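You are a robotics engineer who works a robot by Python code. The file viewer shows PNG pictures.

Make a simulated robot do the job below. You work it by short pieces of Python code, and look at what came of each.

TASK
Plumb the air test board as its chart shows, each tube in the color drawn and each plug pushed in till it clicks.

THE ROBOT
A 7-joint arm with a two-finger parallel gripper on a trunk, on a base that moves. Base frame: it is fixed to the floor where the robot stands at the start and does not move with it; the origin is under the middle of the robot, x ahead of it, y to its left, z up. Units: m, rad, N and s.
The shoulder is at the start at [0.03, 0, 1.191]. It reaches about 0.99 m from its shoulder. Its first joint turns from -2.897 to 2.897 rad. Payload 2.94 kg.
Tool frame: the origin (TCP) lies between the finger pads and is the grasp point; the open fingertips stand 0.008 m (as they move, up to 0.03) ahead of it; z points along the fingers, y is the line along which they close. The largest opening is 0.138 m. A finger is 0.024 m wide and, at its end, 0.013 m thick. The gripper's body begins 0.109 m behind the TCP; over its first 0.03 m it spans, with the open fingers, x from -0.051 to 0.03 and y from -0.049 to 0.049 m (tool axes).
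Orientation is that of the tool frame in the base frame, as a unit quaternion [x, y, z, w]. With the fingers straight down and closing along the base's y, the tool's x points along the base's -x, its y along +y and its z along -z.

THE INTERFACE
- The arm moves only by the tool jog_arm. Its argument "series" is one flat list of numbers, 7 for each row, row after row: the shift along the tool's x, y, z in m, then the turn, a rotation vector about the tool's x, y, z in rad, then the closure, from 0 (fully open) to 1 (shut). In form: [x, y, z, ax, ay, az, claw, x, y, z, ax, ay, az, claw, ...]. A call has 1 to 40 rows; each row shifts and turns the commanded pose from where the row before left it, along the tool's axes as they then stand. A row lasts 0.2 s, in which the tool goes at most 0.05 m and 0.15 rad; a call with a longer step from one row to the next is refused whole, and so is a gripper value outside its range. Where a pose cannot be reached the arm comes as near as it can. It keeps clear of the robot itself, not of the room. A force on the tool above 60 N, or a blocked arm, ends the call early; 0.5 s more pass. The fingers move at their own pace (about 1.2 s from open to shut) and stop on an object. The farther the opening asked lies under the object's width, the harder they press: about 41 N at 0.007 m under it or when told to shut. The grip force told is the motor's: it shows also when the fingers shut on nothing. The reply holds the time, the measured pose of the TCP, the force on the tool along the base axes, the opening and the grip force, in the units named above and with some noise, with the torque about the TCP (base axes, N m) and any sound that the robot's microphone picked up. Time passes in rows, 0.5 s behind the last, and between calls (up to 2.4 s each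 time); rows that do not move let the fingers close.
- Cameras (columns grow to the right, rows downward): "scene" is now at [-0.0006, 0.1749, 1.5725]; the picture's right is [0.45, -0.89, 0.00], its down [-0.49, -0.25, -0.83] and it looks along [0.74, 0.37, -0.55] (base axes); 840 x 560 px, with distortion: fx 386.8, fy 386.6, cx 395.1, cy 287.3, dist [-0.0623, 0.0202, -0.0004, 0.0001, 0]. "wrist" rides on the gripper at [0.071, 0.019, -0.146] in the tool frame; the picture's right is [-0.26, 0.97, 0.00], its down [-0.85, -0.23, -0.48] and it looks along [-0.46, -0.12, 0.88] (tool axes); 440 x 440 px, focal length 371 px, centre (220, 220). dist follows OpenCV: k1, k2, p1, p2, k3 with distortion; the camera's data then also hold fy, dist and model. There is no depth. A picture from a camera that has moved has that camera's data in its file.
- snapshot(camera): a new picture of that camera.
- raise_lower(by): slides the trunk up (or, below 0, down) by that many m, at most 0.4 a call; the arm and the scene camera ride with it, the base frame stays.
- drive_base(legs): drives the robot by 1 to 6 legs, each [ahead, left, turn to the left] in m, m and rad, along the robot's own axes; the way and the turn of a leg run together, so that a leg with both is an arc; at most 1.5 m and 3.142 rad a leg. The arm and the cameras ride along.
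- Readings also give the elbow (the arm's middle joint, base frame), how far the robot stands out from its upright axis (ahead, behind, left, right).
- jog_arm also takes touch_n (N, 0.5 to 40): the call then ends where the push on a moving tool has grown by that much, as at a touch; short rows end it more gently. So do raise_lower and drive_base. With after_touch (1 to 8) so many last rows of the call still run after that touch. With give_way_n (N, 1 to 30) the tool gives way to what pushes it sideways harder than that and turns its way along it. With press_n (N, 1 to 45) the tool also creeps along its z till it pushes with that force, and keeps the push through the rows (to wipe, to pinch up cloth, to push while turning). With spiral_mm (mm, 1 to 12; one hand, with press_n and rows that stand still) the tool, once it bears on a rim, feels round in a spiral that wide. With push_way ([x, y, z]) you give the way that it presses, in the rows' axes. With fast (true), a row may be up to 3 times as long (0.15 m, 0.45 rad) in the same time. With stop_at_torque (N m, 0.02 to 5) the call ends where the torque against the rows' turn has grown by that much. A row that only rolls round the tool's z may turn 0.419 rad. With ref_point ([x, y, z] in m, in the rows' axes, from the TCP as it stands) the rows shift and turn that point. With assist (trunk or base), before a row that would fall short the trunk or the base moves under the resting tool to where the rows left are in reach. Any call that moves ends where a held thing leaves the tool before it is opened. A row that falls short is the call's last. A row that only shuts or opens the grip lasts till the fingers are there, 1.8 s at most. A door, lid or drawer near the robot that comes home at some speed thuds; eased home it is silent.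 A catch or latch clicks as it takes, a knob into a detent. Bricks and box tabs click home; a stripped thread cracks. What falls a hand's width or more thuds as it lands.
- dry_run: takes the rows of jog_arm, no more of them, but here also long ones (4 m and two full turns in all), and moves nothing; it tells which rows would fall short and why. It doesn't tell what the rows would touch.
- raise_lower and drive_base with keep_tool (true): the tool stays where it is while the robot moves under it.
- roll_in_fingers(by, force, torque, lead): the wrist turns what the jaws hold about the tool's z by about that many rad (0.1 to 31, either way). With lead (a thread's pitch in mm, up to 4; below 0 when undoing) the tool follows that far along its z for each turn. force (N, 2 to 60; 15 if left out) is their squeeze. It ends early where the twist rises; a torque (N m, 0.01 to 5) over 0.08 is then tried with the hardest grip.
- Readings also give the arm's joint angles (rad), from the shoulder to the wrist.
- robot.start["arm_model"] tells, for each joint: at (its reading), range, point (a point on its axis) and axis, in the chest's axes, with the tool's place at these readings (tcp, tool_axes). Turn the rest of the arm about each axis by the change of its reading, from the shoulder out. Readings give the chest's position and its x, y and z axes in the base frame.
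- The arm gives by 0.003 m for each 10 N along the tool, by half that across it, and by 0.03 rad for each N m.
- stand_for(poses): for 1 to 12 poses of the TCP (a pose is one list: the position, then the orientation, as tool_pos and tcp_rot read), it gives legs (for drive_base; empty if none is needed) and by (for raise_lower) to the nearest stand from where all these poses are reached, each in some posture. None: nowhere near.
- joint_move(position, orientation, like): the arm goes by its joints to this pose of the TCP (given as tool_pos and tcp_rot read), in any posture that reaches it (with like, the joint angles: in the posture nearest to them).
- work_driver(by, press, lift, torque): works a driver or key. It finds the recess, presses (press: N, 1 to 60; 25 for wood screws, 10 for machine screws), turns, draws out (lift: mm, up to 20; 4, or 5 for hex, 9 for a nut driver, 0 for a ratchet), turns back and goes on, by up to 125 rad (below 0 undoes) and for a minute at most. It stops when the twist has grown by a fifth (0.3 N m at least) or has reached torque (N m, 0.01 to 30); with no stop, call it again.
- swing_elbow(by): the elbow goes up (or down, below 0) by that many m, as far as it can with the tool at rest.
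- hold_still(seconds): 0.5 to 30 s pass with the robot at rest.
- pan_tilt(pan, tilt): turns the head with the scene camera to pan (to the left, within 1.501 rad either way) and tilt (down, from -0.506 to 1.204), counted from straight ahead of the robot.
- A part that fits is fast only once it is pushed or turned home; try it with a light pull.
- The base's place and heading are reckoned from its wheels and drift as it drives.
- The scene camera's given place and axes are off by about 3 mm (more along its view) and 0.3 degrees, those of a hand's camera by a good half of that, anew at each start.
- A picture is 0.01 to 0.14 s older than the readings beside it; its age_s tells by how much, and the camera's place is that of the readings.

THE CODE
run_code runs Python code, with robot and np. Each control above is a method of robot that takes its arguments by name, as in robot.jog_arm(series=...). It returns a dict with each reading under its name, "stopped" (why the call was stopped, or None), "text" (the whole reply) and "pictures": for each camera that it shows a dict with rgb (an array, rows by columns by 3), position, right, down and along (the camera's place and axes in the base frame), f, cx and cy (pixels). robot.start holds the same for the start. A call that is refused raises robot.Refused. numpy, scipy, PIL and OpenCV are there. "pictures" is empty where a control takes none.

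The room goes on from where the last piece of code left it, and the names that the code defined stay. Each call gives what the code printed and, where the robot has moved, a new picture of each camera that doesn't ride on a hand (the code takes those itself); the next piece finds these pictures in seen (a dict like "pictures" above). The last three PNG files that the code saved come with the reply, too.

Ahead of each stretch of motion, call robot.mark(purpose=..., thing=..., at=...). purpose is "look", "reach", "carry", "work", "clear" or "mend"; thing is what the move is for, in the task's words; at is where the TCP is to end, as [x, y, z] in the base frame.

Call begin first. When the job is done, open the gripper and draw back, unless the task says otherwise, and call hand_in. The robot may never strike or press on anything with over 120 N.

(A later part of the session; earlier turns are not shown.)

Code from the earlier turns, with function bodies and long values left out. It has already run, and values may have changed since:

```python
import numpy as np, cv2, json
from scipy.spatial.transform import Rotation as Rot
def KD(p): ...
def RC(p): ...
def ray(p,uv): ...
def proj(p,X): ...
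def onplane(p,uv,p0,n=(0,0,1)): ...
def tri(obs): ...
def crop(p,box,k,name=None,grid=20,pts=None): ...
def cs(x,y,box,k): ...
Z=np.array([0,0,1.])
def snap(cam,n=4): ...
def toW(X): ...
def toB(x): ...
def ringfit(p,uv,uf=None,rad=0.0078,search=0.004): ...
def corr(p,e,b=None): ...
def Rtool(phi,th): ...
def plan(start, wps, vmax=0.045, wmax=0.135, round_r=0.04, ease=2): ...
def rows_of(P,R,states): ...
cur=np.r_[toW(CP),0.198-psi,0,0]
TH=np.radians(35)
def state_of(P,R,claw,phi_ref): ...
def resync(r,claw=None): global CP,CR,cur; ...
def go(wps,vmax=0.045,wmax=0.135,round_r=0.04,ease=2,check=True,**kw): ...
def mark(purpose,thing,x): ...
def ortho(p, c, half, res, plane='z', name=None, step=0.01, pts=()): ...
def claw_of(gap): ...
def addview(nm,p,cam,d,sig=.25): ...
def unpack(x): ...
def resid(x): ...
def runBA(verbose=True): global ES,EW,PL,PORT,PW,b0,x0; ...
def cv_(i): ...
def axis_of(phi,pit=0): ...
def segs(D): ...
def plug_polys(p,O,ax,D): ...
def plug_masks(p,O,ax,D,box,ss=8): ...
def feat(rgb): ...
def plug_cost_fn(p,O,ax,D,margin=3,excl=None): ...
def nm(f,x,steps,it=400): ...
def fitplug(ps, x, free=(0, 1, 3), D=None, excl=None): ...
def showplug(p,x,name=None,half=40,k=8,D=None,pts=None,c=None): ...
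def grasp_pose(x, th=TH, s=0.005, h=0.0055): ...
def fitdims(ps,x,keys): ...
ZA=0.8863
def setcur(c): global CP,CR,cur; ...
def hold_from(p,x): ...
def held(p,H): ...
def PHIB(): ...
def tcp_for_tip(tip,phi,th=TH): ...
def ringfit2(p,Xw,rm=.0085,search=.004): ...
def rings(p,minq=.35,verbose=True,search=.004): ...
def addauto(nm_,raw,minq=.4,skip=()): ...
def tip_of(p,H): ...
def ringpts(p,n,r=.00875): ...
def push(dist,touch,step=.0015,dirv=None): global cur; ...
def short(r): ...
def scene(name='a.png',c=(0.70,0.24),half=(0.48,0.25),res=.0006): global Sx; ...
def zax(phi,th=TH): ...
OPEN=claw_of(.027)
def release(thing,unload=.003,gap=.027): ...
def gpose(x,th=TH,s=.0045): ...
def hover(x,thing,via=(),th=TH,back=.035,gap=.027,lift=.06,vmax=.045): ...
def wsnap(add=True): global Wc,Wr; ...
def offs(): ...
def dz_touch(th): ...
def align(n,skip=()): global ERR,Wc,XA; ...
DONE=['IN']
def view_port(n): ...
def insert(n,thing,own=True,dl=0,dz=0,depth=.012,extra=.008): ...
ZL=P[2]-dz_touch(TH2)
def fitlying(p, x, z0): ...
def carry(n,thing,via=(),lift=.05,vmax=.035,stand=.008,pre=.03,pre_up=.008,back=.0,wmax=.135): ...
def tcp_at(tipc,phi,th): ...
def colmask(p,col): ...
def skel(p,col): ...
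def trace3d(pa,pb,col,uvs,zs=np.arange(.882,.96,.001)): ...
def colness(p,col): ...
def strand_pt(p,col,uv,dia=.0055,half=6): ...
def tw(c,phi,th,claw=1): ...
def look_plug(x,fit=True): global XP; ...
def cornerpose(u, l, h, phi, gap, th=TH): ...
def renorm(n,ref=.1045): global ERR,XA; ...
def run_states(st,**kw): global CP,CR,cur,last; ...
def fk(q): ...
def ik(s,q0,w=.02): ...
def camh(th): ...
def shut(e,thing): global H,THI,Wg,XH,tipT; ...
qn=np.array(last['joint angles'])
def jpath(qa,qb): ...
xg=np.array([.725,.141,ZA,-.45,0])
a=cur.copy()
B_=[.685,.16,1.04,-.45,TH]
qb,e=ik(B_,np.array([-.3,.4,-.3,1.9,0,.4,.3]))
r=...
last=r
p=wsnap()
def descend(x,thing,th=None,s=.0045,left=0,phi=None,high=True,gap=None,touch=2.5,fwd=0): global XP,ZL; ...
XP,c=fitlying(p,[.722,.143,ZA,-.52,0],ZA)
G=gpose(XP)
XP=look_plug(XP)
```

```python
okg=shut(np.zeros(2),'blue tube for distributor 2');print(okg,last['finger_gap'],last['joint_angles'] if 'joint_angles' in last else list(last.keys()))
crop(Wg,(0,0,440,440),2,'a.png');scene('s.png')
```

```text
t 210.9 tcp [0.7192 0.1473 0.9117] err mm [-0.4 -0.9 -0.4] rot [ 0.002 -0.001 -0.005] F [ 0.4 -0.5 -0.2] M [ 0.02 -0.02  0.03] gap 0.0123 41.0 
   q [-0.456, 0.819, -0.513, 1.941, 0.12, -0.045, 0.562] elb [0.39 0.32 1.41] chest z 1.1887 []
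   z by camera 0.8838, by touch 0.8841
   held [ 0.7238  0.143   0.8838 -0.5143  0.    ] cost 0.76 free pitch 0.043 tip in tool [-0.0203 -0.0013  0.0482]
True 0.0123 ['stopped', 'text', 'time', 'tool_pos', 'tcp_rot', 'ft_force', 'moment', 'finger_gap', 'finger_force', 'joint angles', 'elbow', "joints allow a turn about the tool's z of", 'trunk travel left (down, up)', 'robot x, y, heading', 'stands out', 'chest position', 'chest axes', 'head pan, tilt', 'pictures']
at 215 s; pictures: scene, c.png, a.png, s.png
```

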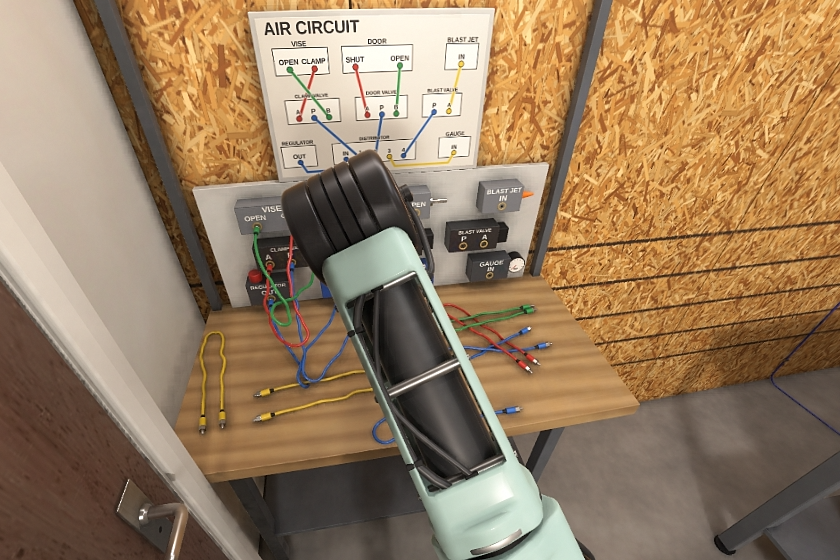

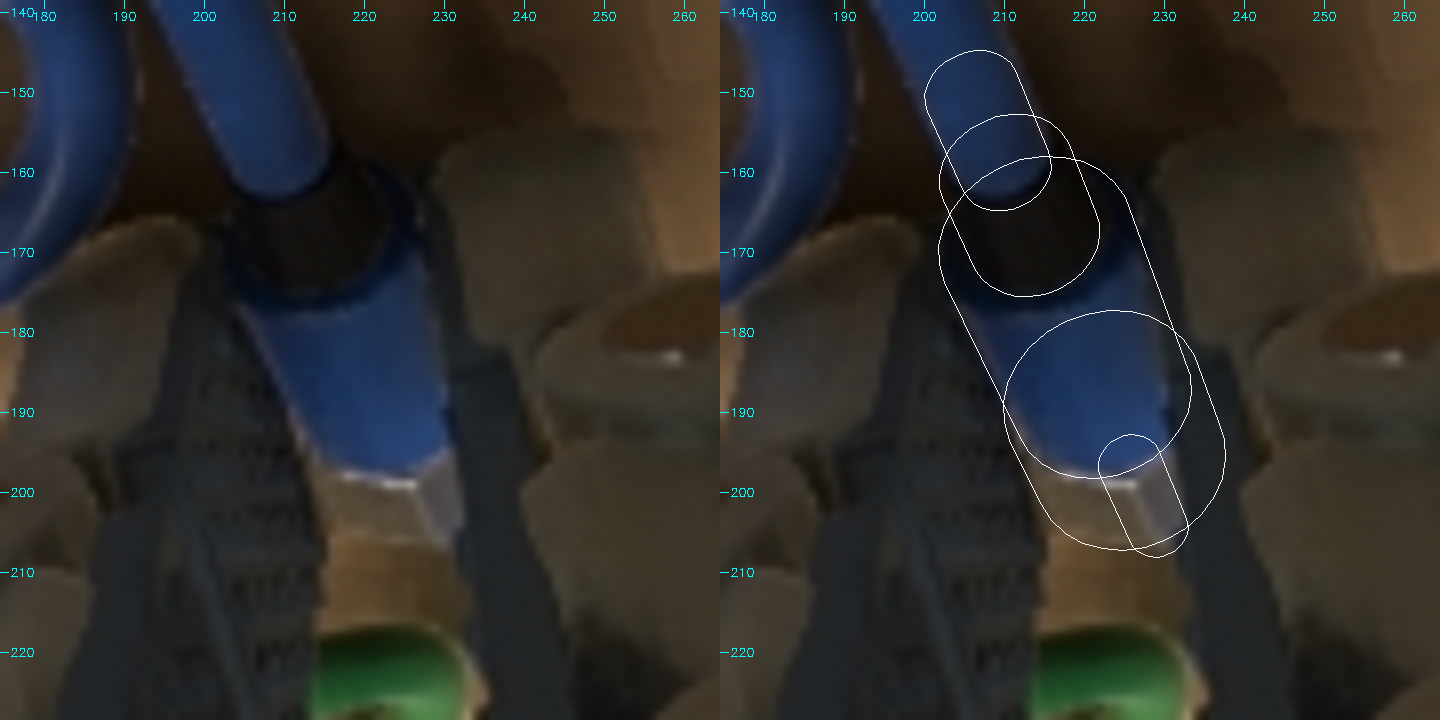

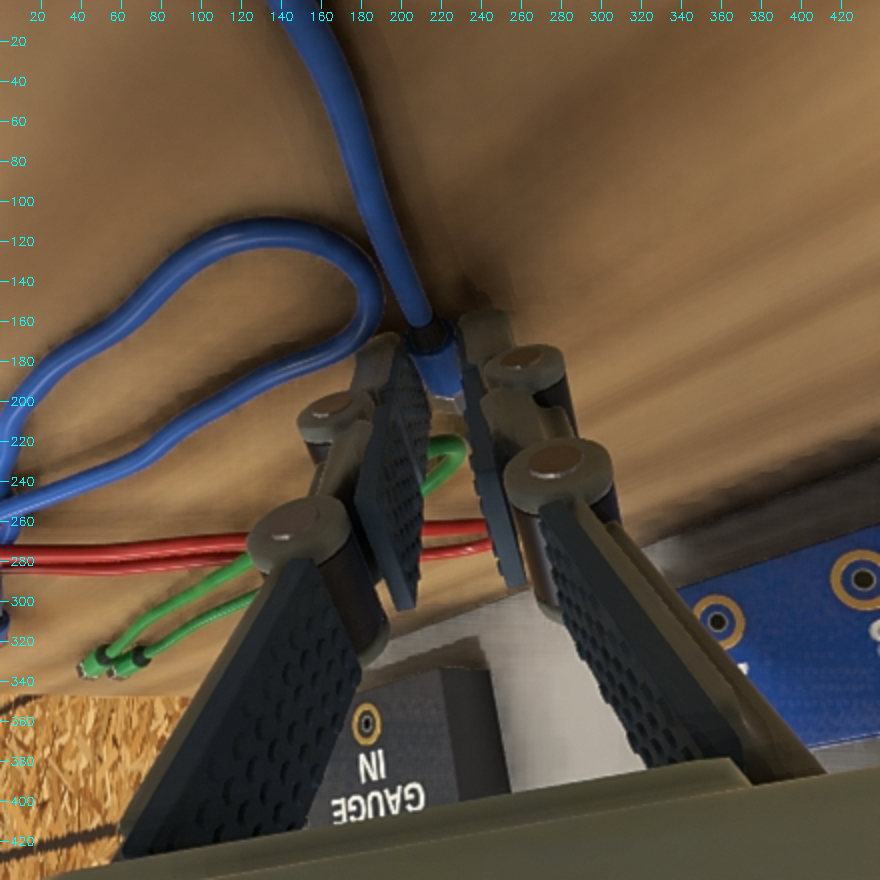

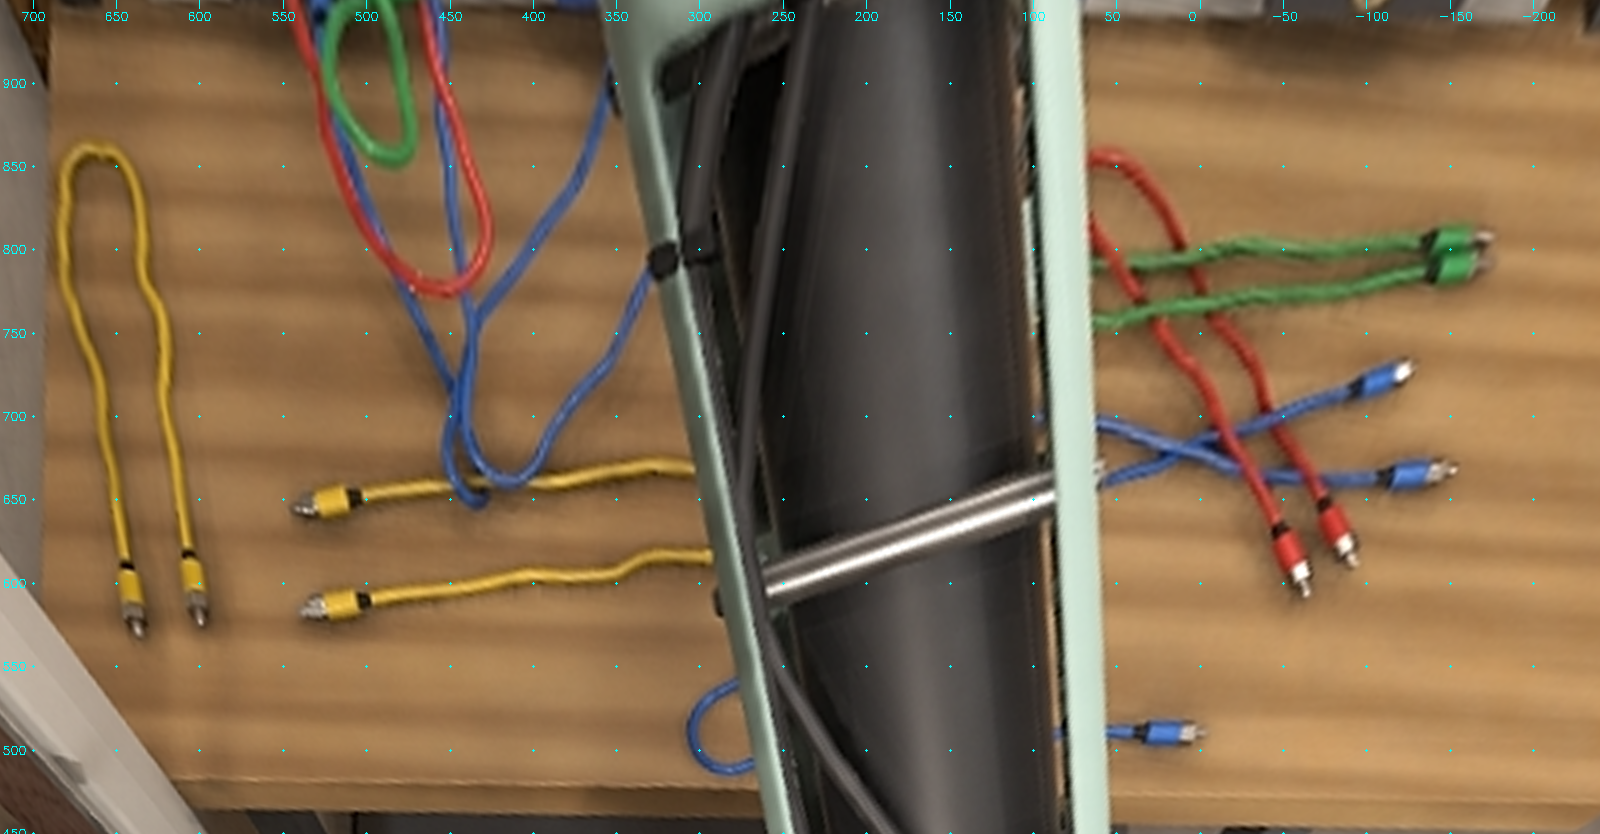

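```python
carry('D2','blue tube to distributor 2',via=[[.775,.215,.975,-.15]],lift=.05,vmax=.035)
scene('s.png')
```

```text
t 218.3 tcp [0.8508 0.2344 0.9615] err mm [-1.9 -2.1 -1. ] rot [-0.003 -0.001 -0.001] F [-0.2 -0.8 -1. ] M [-0.01 -0.01  0.02] gap 0.0123 40.7 
   q [-0.07, 0.843, -0.017, 1.497, -0.127, 0.192, 0.182] elb [0.42 0.23 1.4 ] chest z 1.1887 []
   ring DP d(l,z) mm [0.1 0.1] q 0.32 r 8.77 w 3.93
   ring D2 d(l,z) mm [-0.   0.8] q 0.33 r 8.76 w 3.48
   ring D3 d(l,z) mm [0.1 0.7] q 0.57 r 8.77 w 3.70
   ring D4 d(l,z) mm [0.5 0.8] q 1.00 r 8.87 w 3.83
rms 0.32 ew [-0.0012  0.0001  0.0024 -0.0007  0.0032 -0.0004] 
plane [ 0.9043  0.0162 -0.0009] [0.0009 0.0017 0.0019] rows [0.9342 1.0394 1.1443] [0.0015 0.0014 0.0014]
   own ring d(l,z) [-0.   0.1] q 0.33 r 8.76
   port-tip (ahead,left,up) mm [ 9.8  1.1 -1.8] yaw,pitch [0.005 0.   ] | refit in hand d [ 0.  -0.  -0.6] 0.018 cost 0.57
at 223 s; pictures: scene, b.png, a.png, s.png
```

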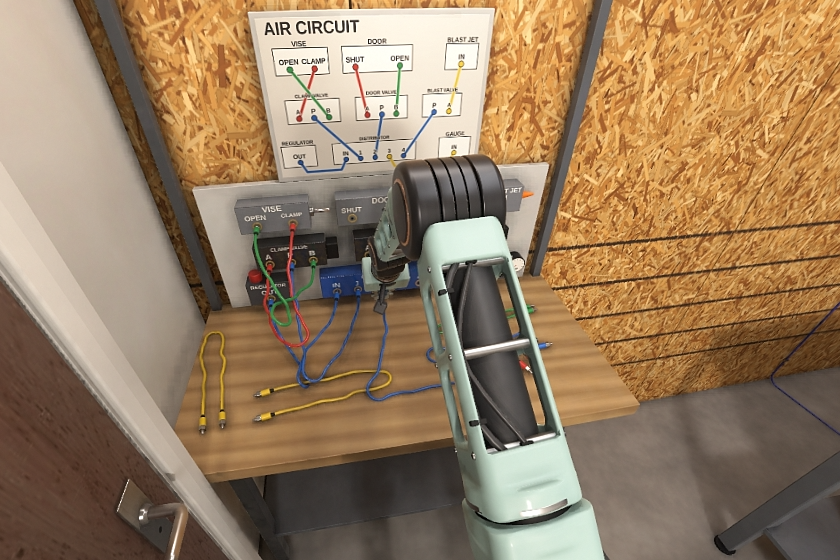

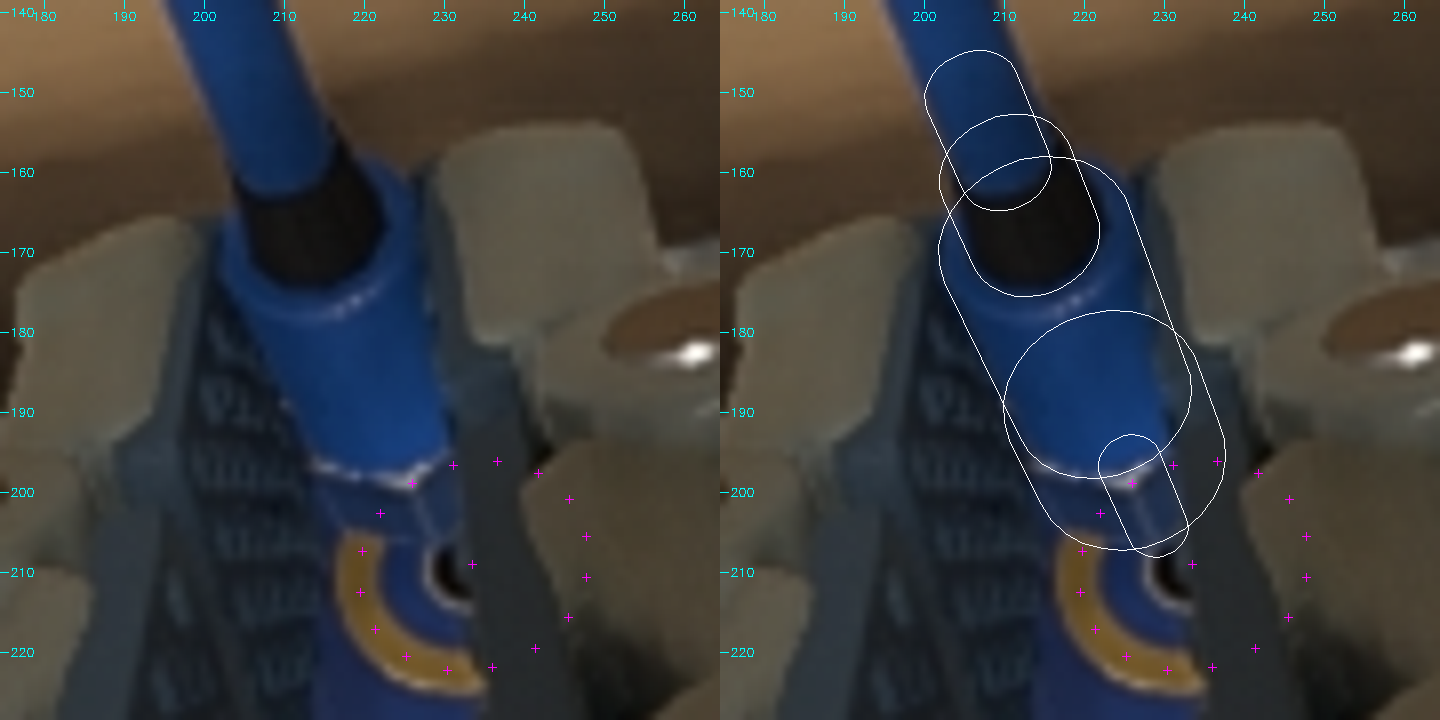

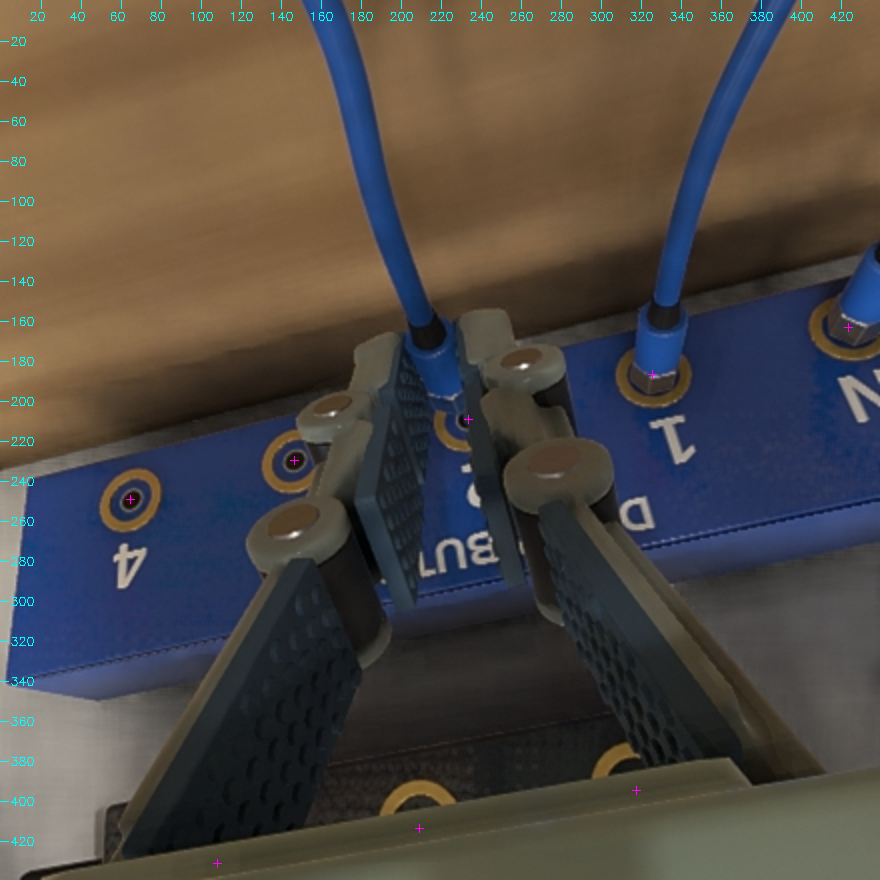

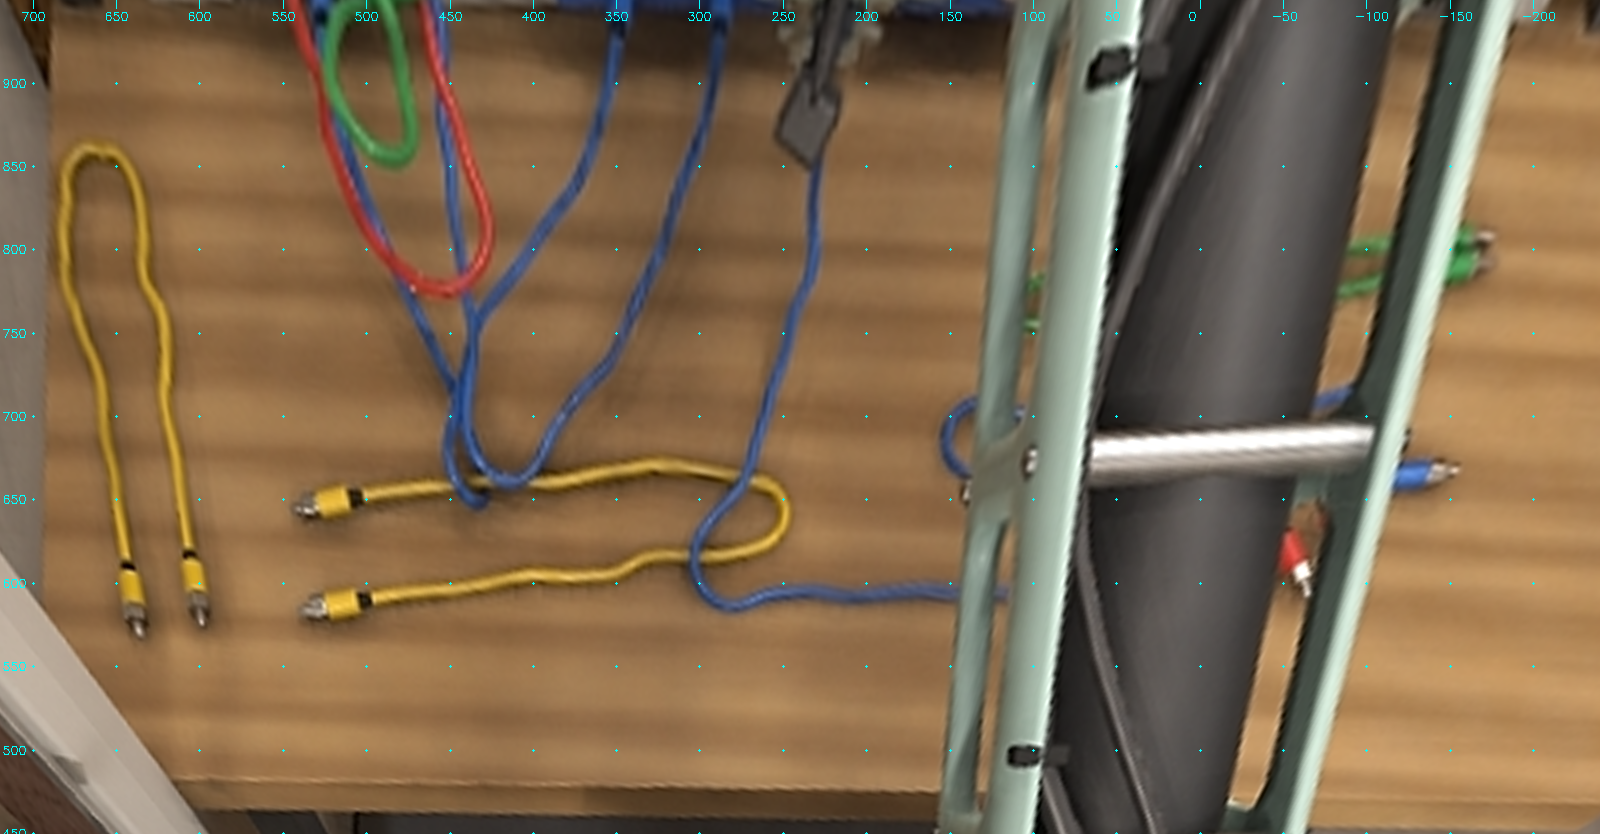

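```python
ok=insert('D2','blue plug at distributor 2');print(ok,DONE)
```

```text
correcting (left,up) mm [ 1.1 -2.4]
t 225.3 tcp [0.8664 0.2368 0.9591] err mm [-2.1 -0.6 -1. ] rot [0.001 0.    0.001] F [-1.  -1.8 -0.4] M [-0.01  0.04 -0.01] gap 0.0123 40.5 
   q [-0.068, 0.885, -0.014, 1.421, -0.126, 0.229, 0.18] elb [0.43 0.23 1.39] chest z 1.1886 []
   depth mm 5.8
t 227.4 tcp [0.8745 0.2353 0.9593] err mm [-8.  -1.9 -0.8] rot [-0.003  0.012 -0.001] F [-11.1  -1.2   1.5] M [-0.02  0.25 -0.04] gap 0.0123 40.6 
   q [-0.063, 0.913, -0.007, 1.361, -0.126, 0.272, 0.175] elb [0.43 0.23 1.38] chest z 1.1888 ['heard: snap']
   depth mm 13.9
t 228.5 tcp [0.8741 0.2352 0.9588] err mm [ 1.3 -2.1 -1.3] rot [-0.004 -0.005 -0.005] F [ 7.5 -3.5 -2.6] M [-0.02 -0.06 -0.08] gap 0.0123 40.4 
   q [-0.072, 0.899, -0.019, 1.395, -0.126, 0.232, 0.183] elb [0.43 0.23 1.39] chest z 1.1902 ['mean force: [6.84, -0.93, -3.69]']
   pull 6.5 N, came back 0.4 mm
True ['IN', 'RO', 'CP', 'D1', 'CA', 'VC', 'CB', 'VO', 'D2']
at 229 s; pictures: scene, b.png
```

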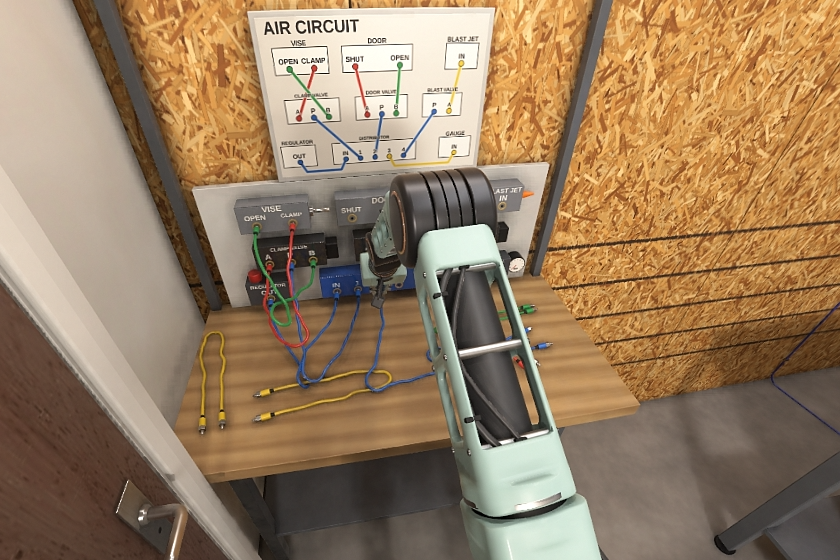

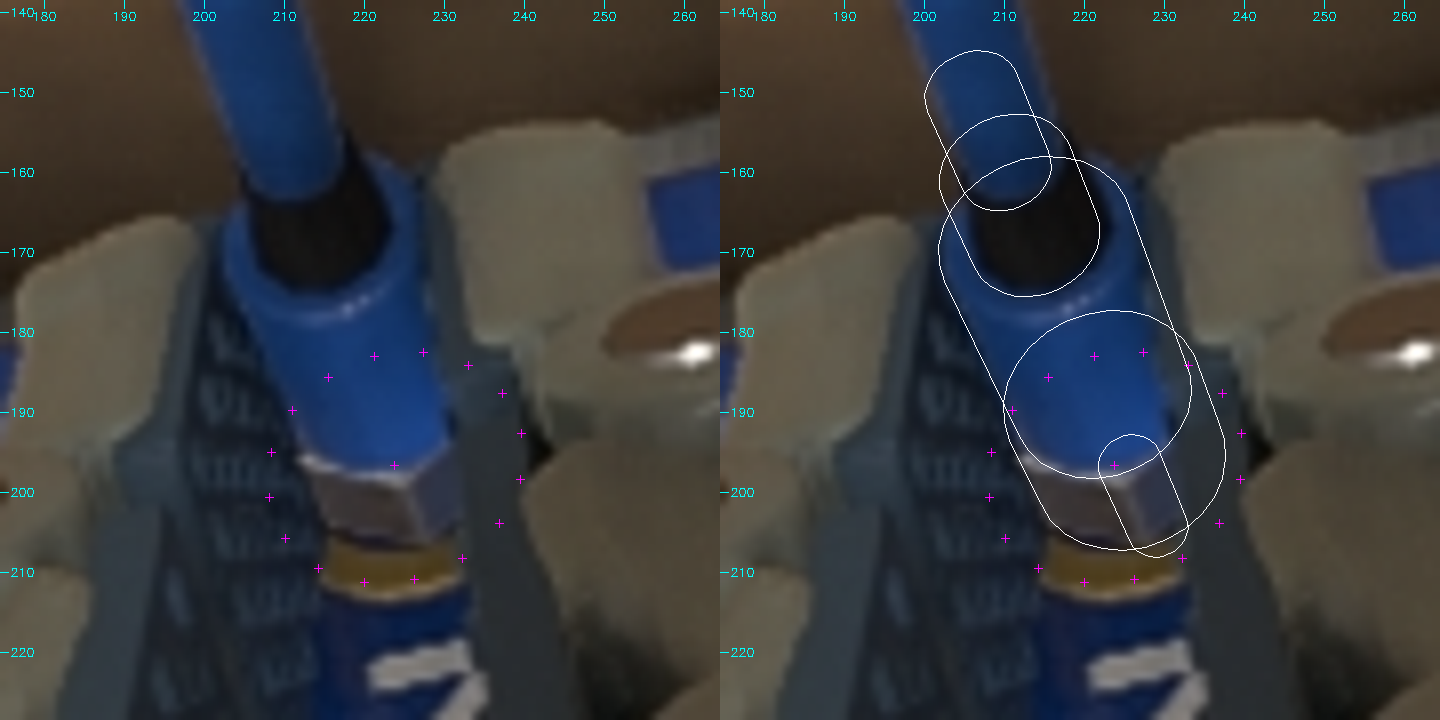

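```python
scene('s.png'); scene('a.png',c=(.66,.1),half=(.25,.13),res=.0003)
```

```text
at 229 s; pictures: s.png, a.png
```

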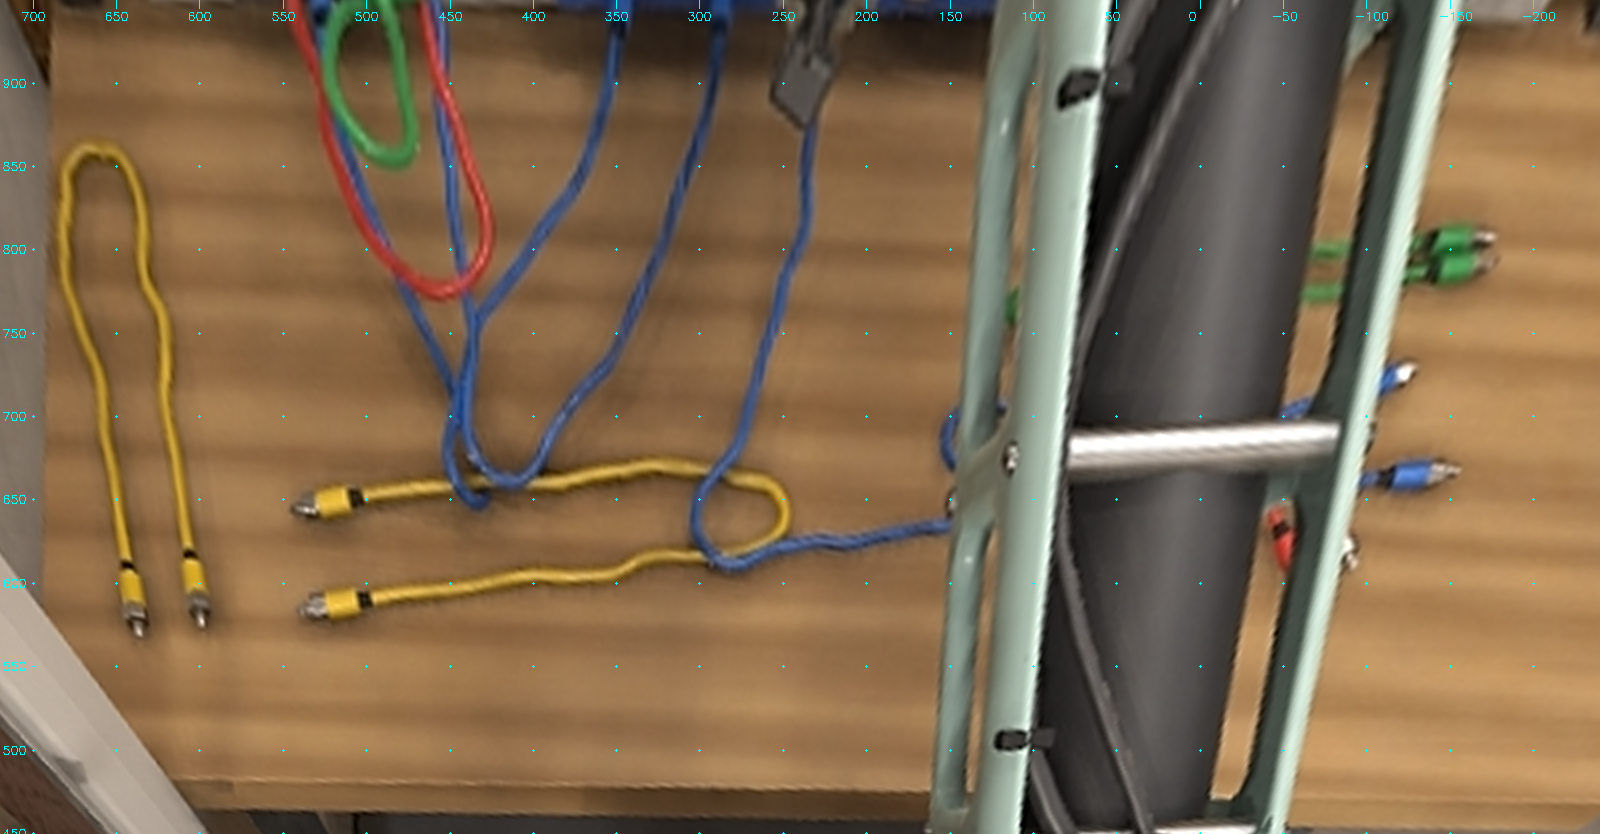

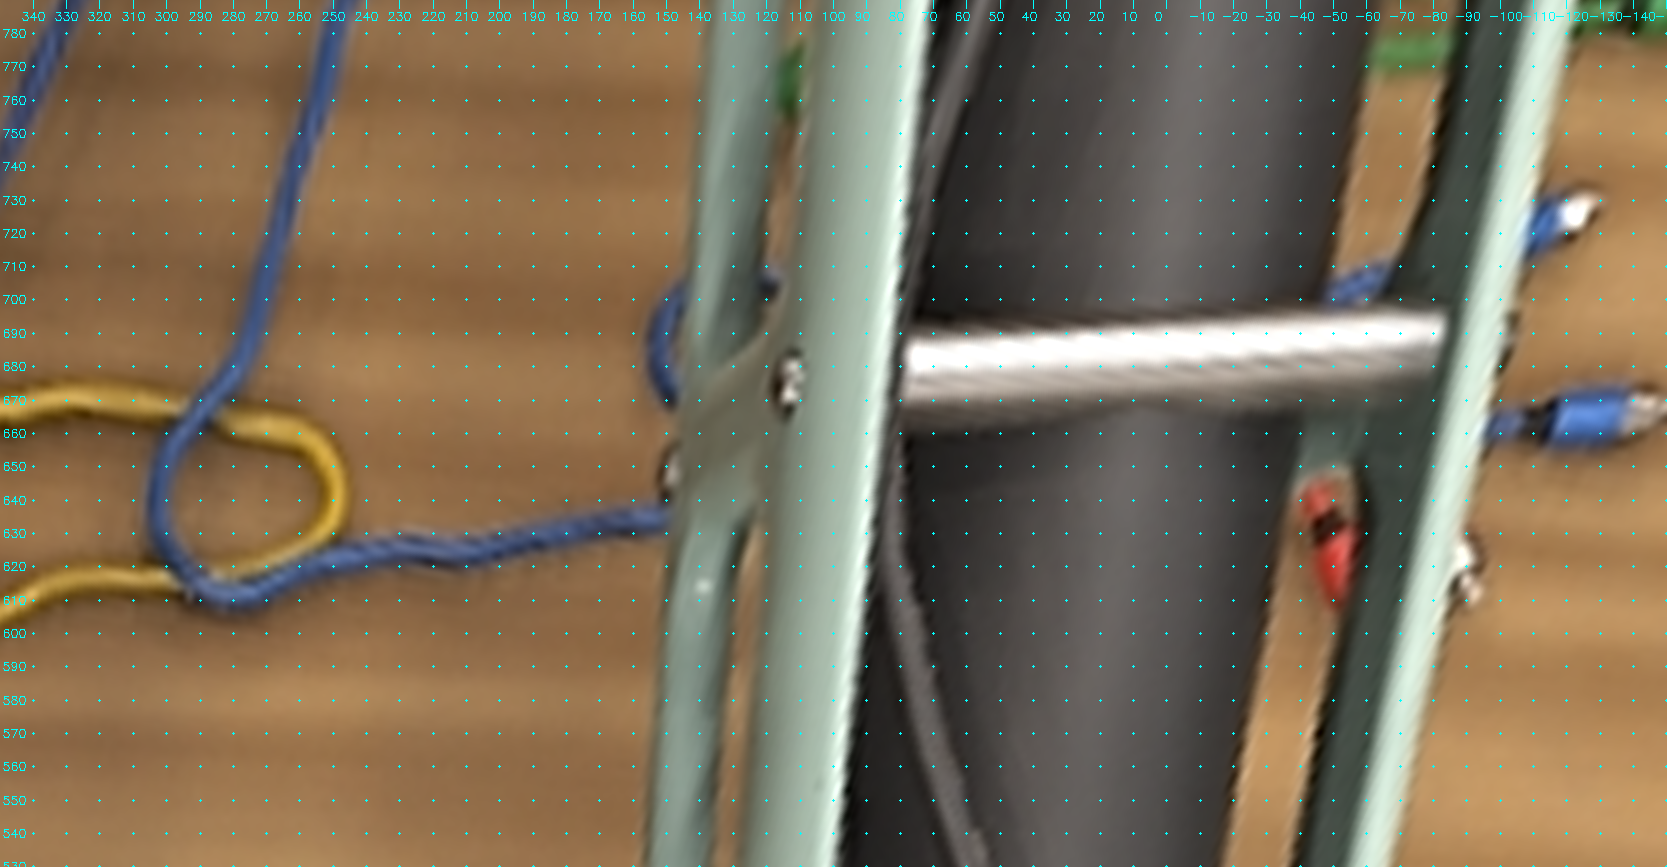

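```python
release('blue plug at distributor 2',unload=.003,gap=.024)
XP=hover(np.array([.652,.03,ZA,-1.42,0]),'other plug of the blue tube',via=[[.74,.19,1.03,-.6,TH]],gap=.024,lift=.06)
ortho(Wc,[.65,.0,ZA],(.09,.06),.00012,name='c.png')
```

```text
t 229.3 tcp [0.8731 0.2377 0.96  ] err mm [-2.7  0.4 -0.1] rot [-0.002  0.003 -0.003] F [ 0.7 -0.5 -0.7] M [ 0.01  0.01 -0.02] gap 0.0239 0.1 
   q [-0.07, 0.902, -0.014, 1.384, -0.124, 0.251, 0.18] elb [0.43 0.23 1.38] chest z 1.1884 []
t 232.8 tcp [0.6493 0.0518 0.9379] err mm [ 0.8 -0.9 -1.4] rot [0.002 0.    0.002] F [ 0.5 -0.   0.2] M [ 0.02 -0.02  0.01] gap 0.0239 0.1 
   q [-0.639, 0.988, -0.887, 1.791, 0.197, 0.525, 1.306] elb [0.4  0.37 1.37] chest z 1.1884 []
plug [ 0.6588  0.0106  0.8901 -2.1121 -0.1345] cost 0.08 moved mm [  6.8 -19.4]
at 233 s; pictures: scene, b.png, a.png, c.png
```

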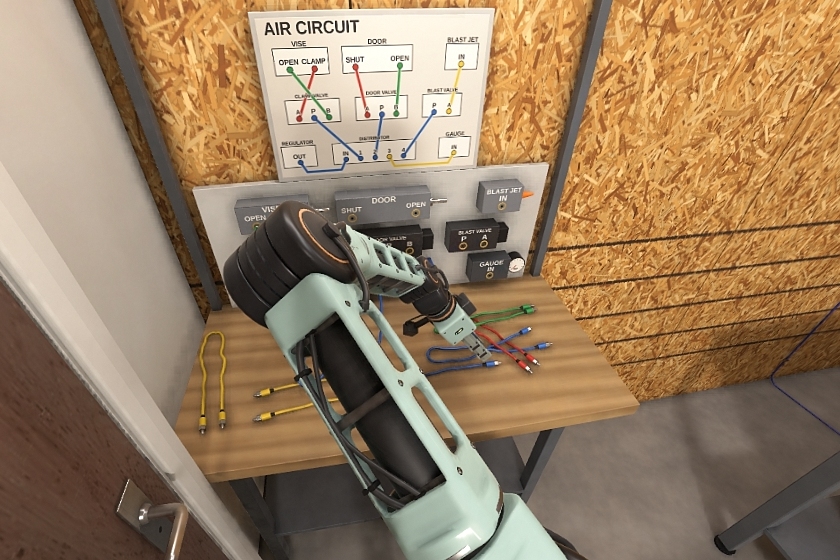

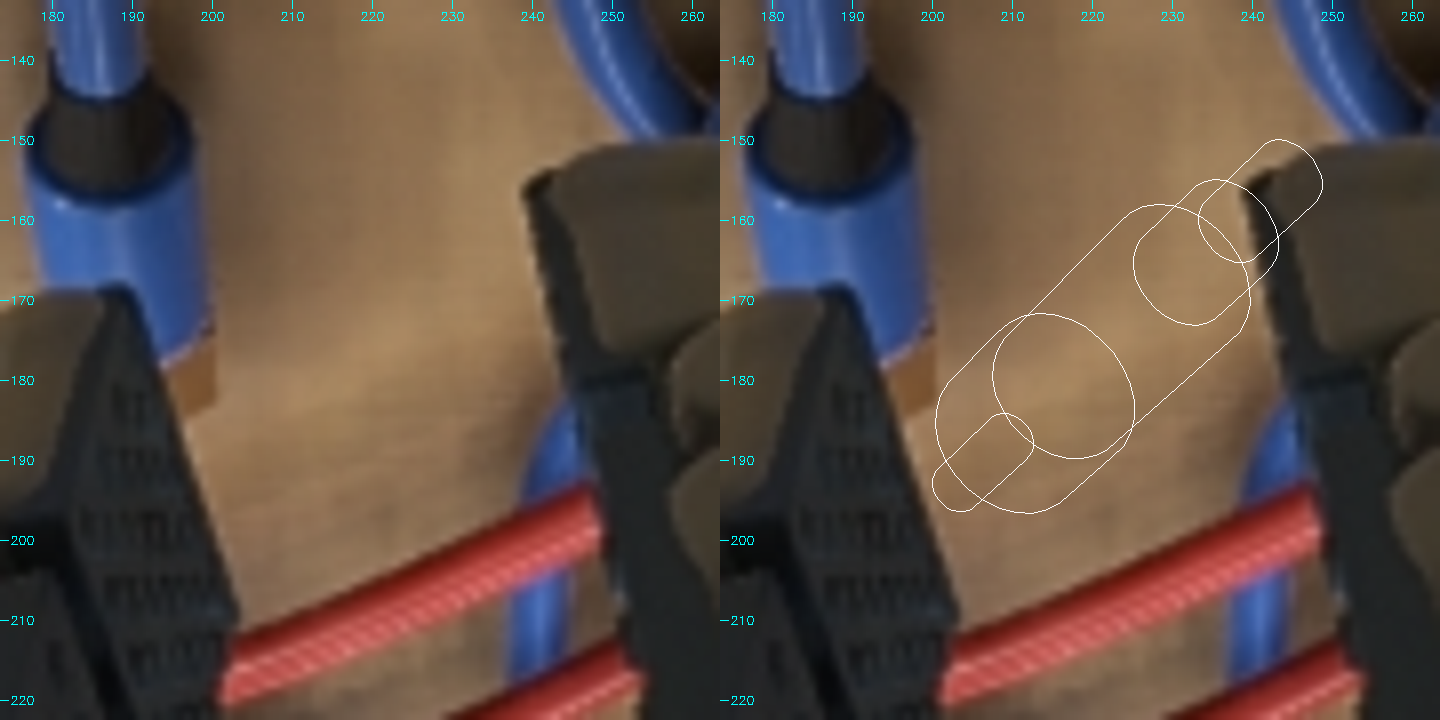

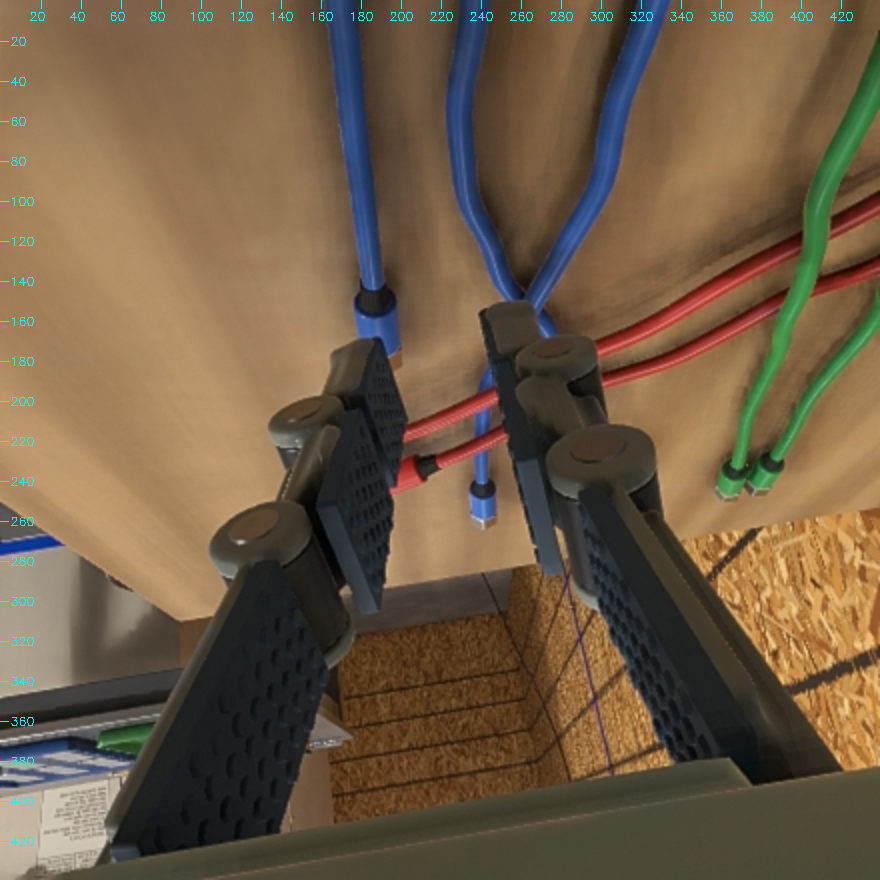

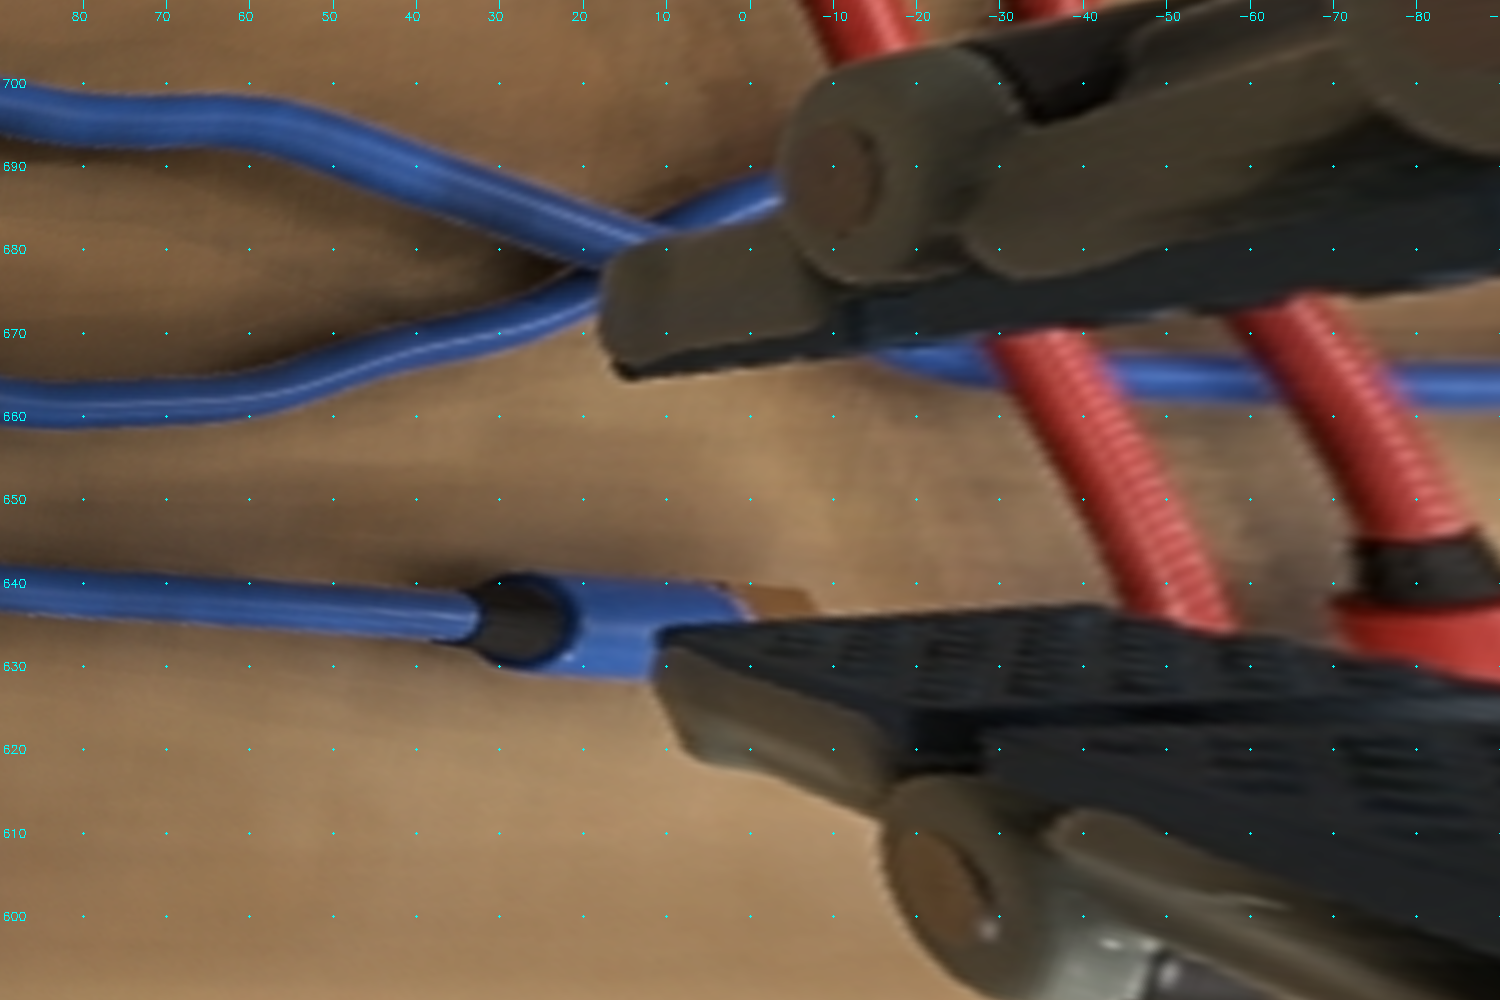

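```python
XP=look_plug(np.array([.635,.027,ZA,-1.62,0]))
```

```text
plug [ 0.6354  0.0275  0.8863 -1.6434 -0.    ] cost 0.72 moved mm [0.4 0.5]
at 233 s; pictures: b.png, a.png
```

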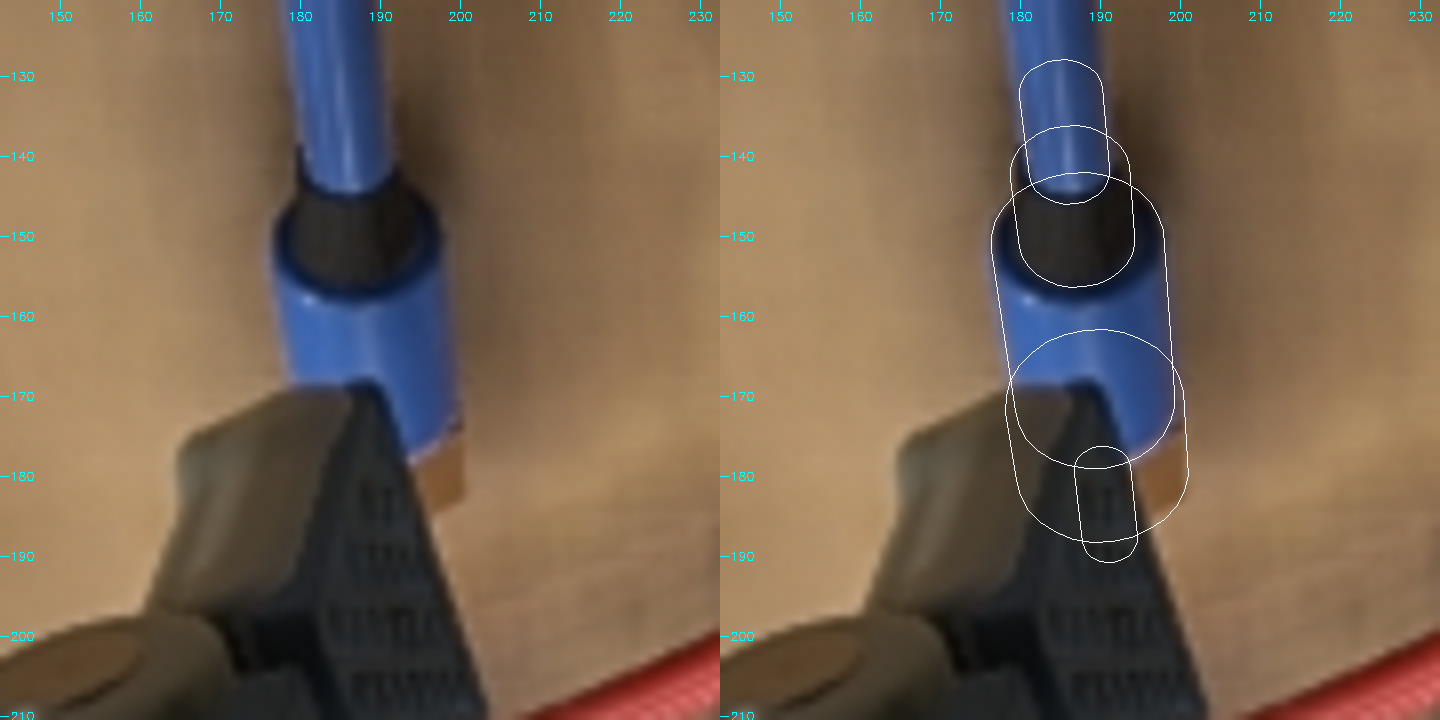

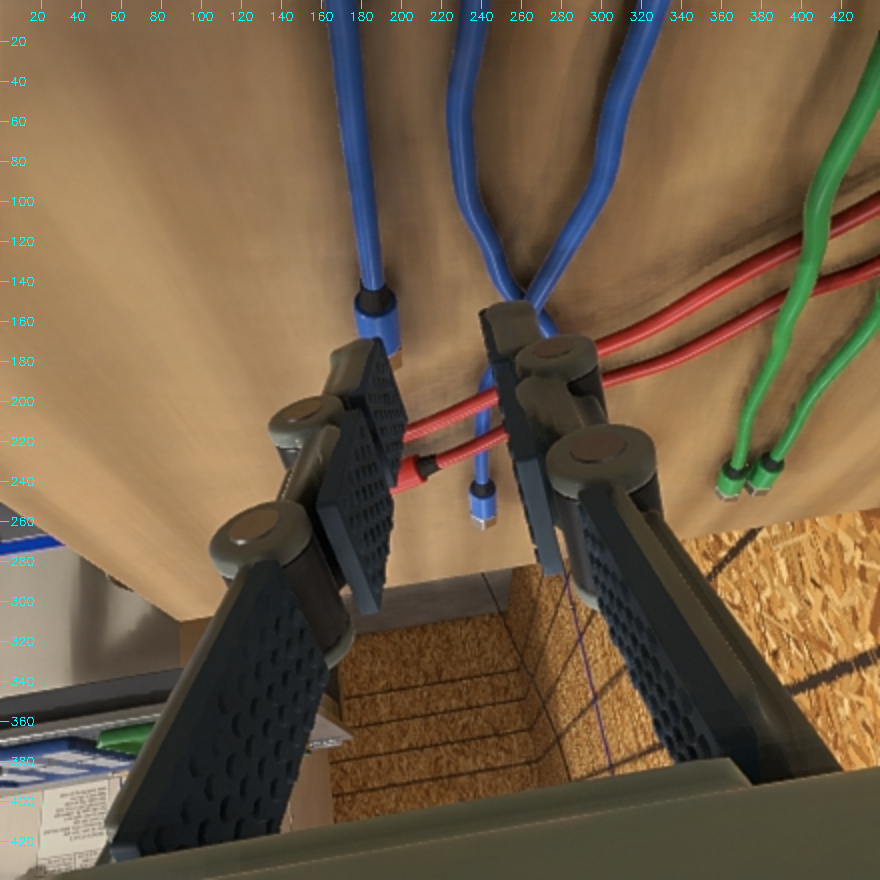

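```python
ok,e=descend(XP,'other plug of the blue tube',gap=.024)
if ok and shut(e,'other plug of the blue tube'):
    carry('DP','blue tube to door valve P',via=[[.70,.09,1.04,-.95],[.77,.18,1.085,-.25]],lift=.05,vmax=.035)
    scene('s.png')
```

```text
t 236.5 tcp [0.6352 0.0312 0.9098] err mm [ 0.4 -0.   2.7] rot [ 0.002 -0.     0.006] F [-0.2  0.4  0.3] M [-0.03 -0.01 -0.02] gap 0.0239 0.1 
   q [-0.583, 1.094, -0.894, 1.703, 0.269, 0.641, 1.44] elb [0.43 0.37 1.34] chest z 1.1883 ['stopped in row 16: the force on the tool changed by as much as was asked; the commanded pose now lies on the r']
   touch True plug axis z by touch 0.8853
   plug [ 0.6349  0.0275  0.8858 -1.6461  0.0061] cost 0.56 want shift (along,left) mm [ 0.8 -0.1] yaw diff -0.003
t 237.4 tcp [0.6352 0.0312 0.9098] err mm [ 0.8 -0.9 -1.7] rot [ 0.001  0.    -0.006] F [0.4 0.2 0. ] M [0.01 0.03 0.04] gap 0.0124 40.7 
   q [-0.581, 1.098, -0.895, 1.698, 0.271, 0.649, 1.445] elb [0.42 0.37 1.33] chest z 1.1884 []
   z by camera 0.8846, by touch 0.8858
   held [ 0.6325  0.0259  0.8846 -1.6434  0.    ] cost 0.76 free pitch 0.128 tip in tool [-0.0214 -0.0021  0.0457]
t 241.5 tcp [0.8498 0.2037 1.0674] err mm [-1.8 -2.1  1.1] rot [0.001 0.    0.   ] F [-0.6  0.2  0.4] M [-0.01 -0.01 -0.01] gap 0.0124 41.0 
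   q [-0.014, 0.677, -0.019, 1.463, 0.03, 0.391, -0.017] elb [0.38 0.21 1.45] chest z 1.1884 []
   ring DA d(l,z) mm [ 0.8 -0.2] q 1.00 r 8.80 w 4.48
   ring DB d(l,z) mm [ 0.7 -0.3] q 0.44 r 8.70 w 4.48
   ring IN d(l,z) mm [ 1.1 -0.2] q 0.38 r 9.05 w 3.97
   ring D3 d(l,z) mm [ 0.9 -0. ] q 0.56 r 8.83 w 4.01
   ring D4 d(l,z) mm [1.  0.2] q 1.00 r 8.85 w 4.03
rms 0.32 ew [-0.0011  0.0002  0.0023 -0.0005  0.0031 -0.0005] 
plane [ 0.9043  0.016  -0.001 ] [0.0009 0.0016 0.0019] rows [0.9344 1.0395 1.1445] [0.0015 0.0014 0.0014]
   own ring d(l,z) [-0.1  0. ] q 0.26 r 8.77
   port-tip (ahead,left,up) mm [11.5  2.4 -1.4] yaw,pitch [0.003 0.002] | refit in hand d [ 0.   0.2 -0.8] 0.03 cost 0.58
at 242 s; pictures: scene, b.png, a.png, s.png
```

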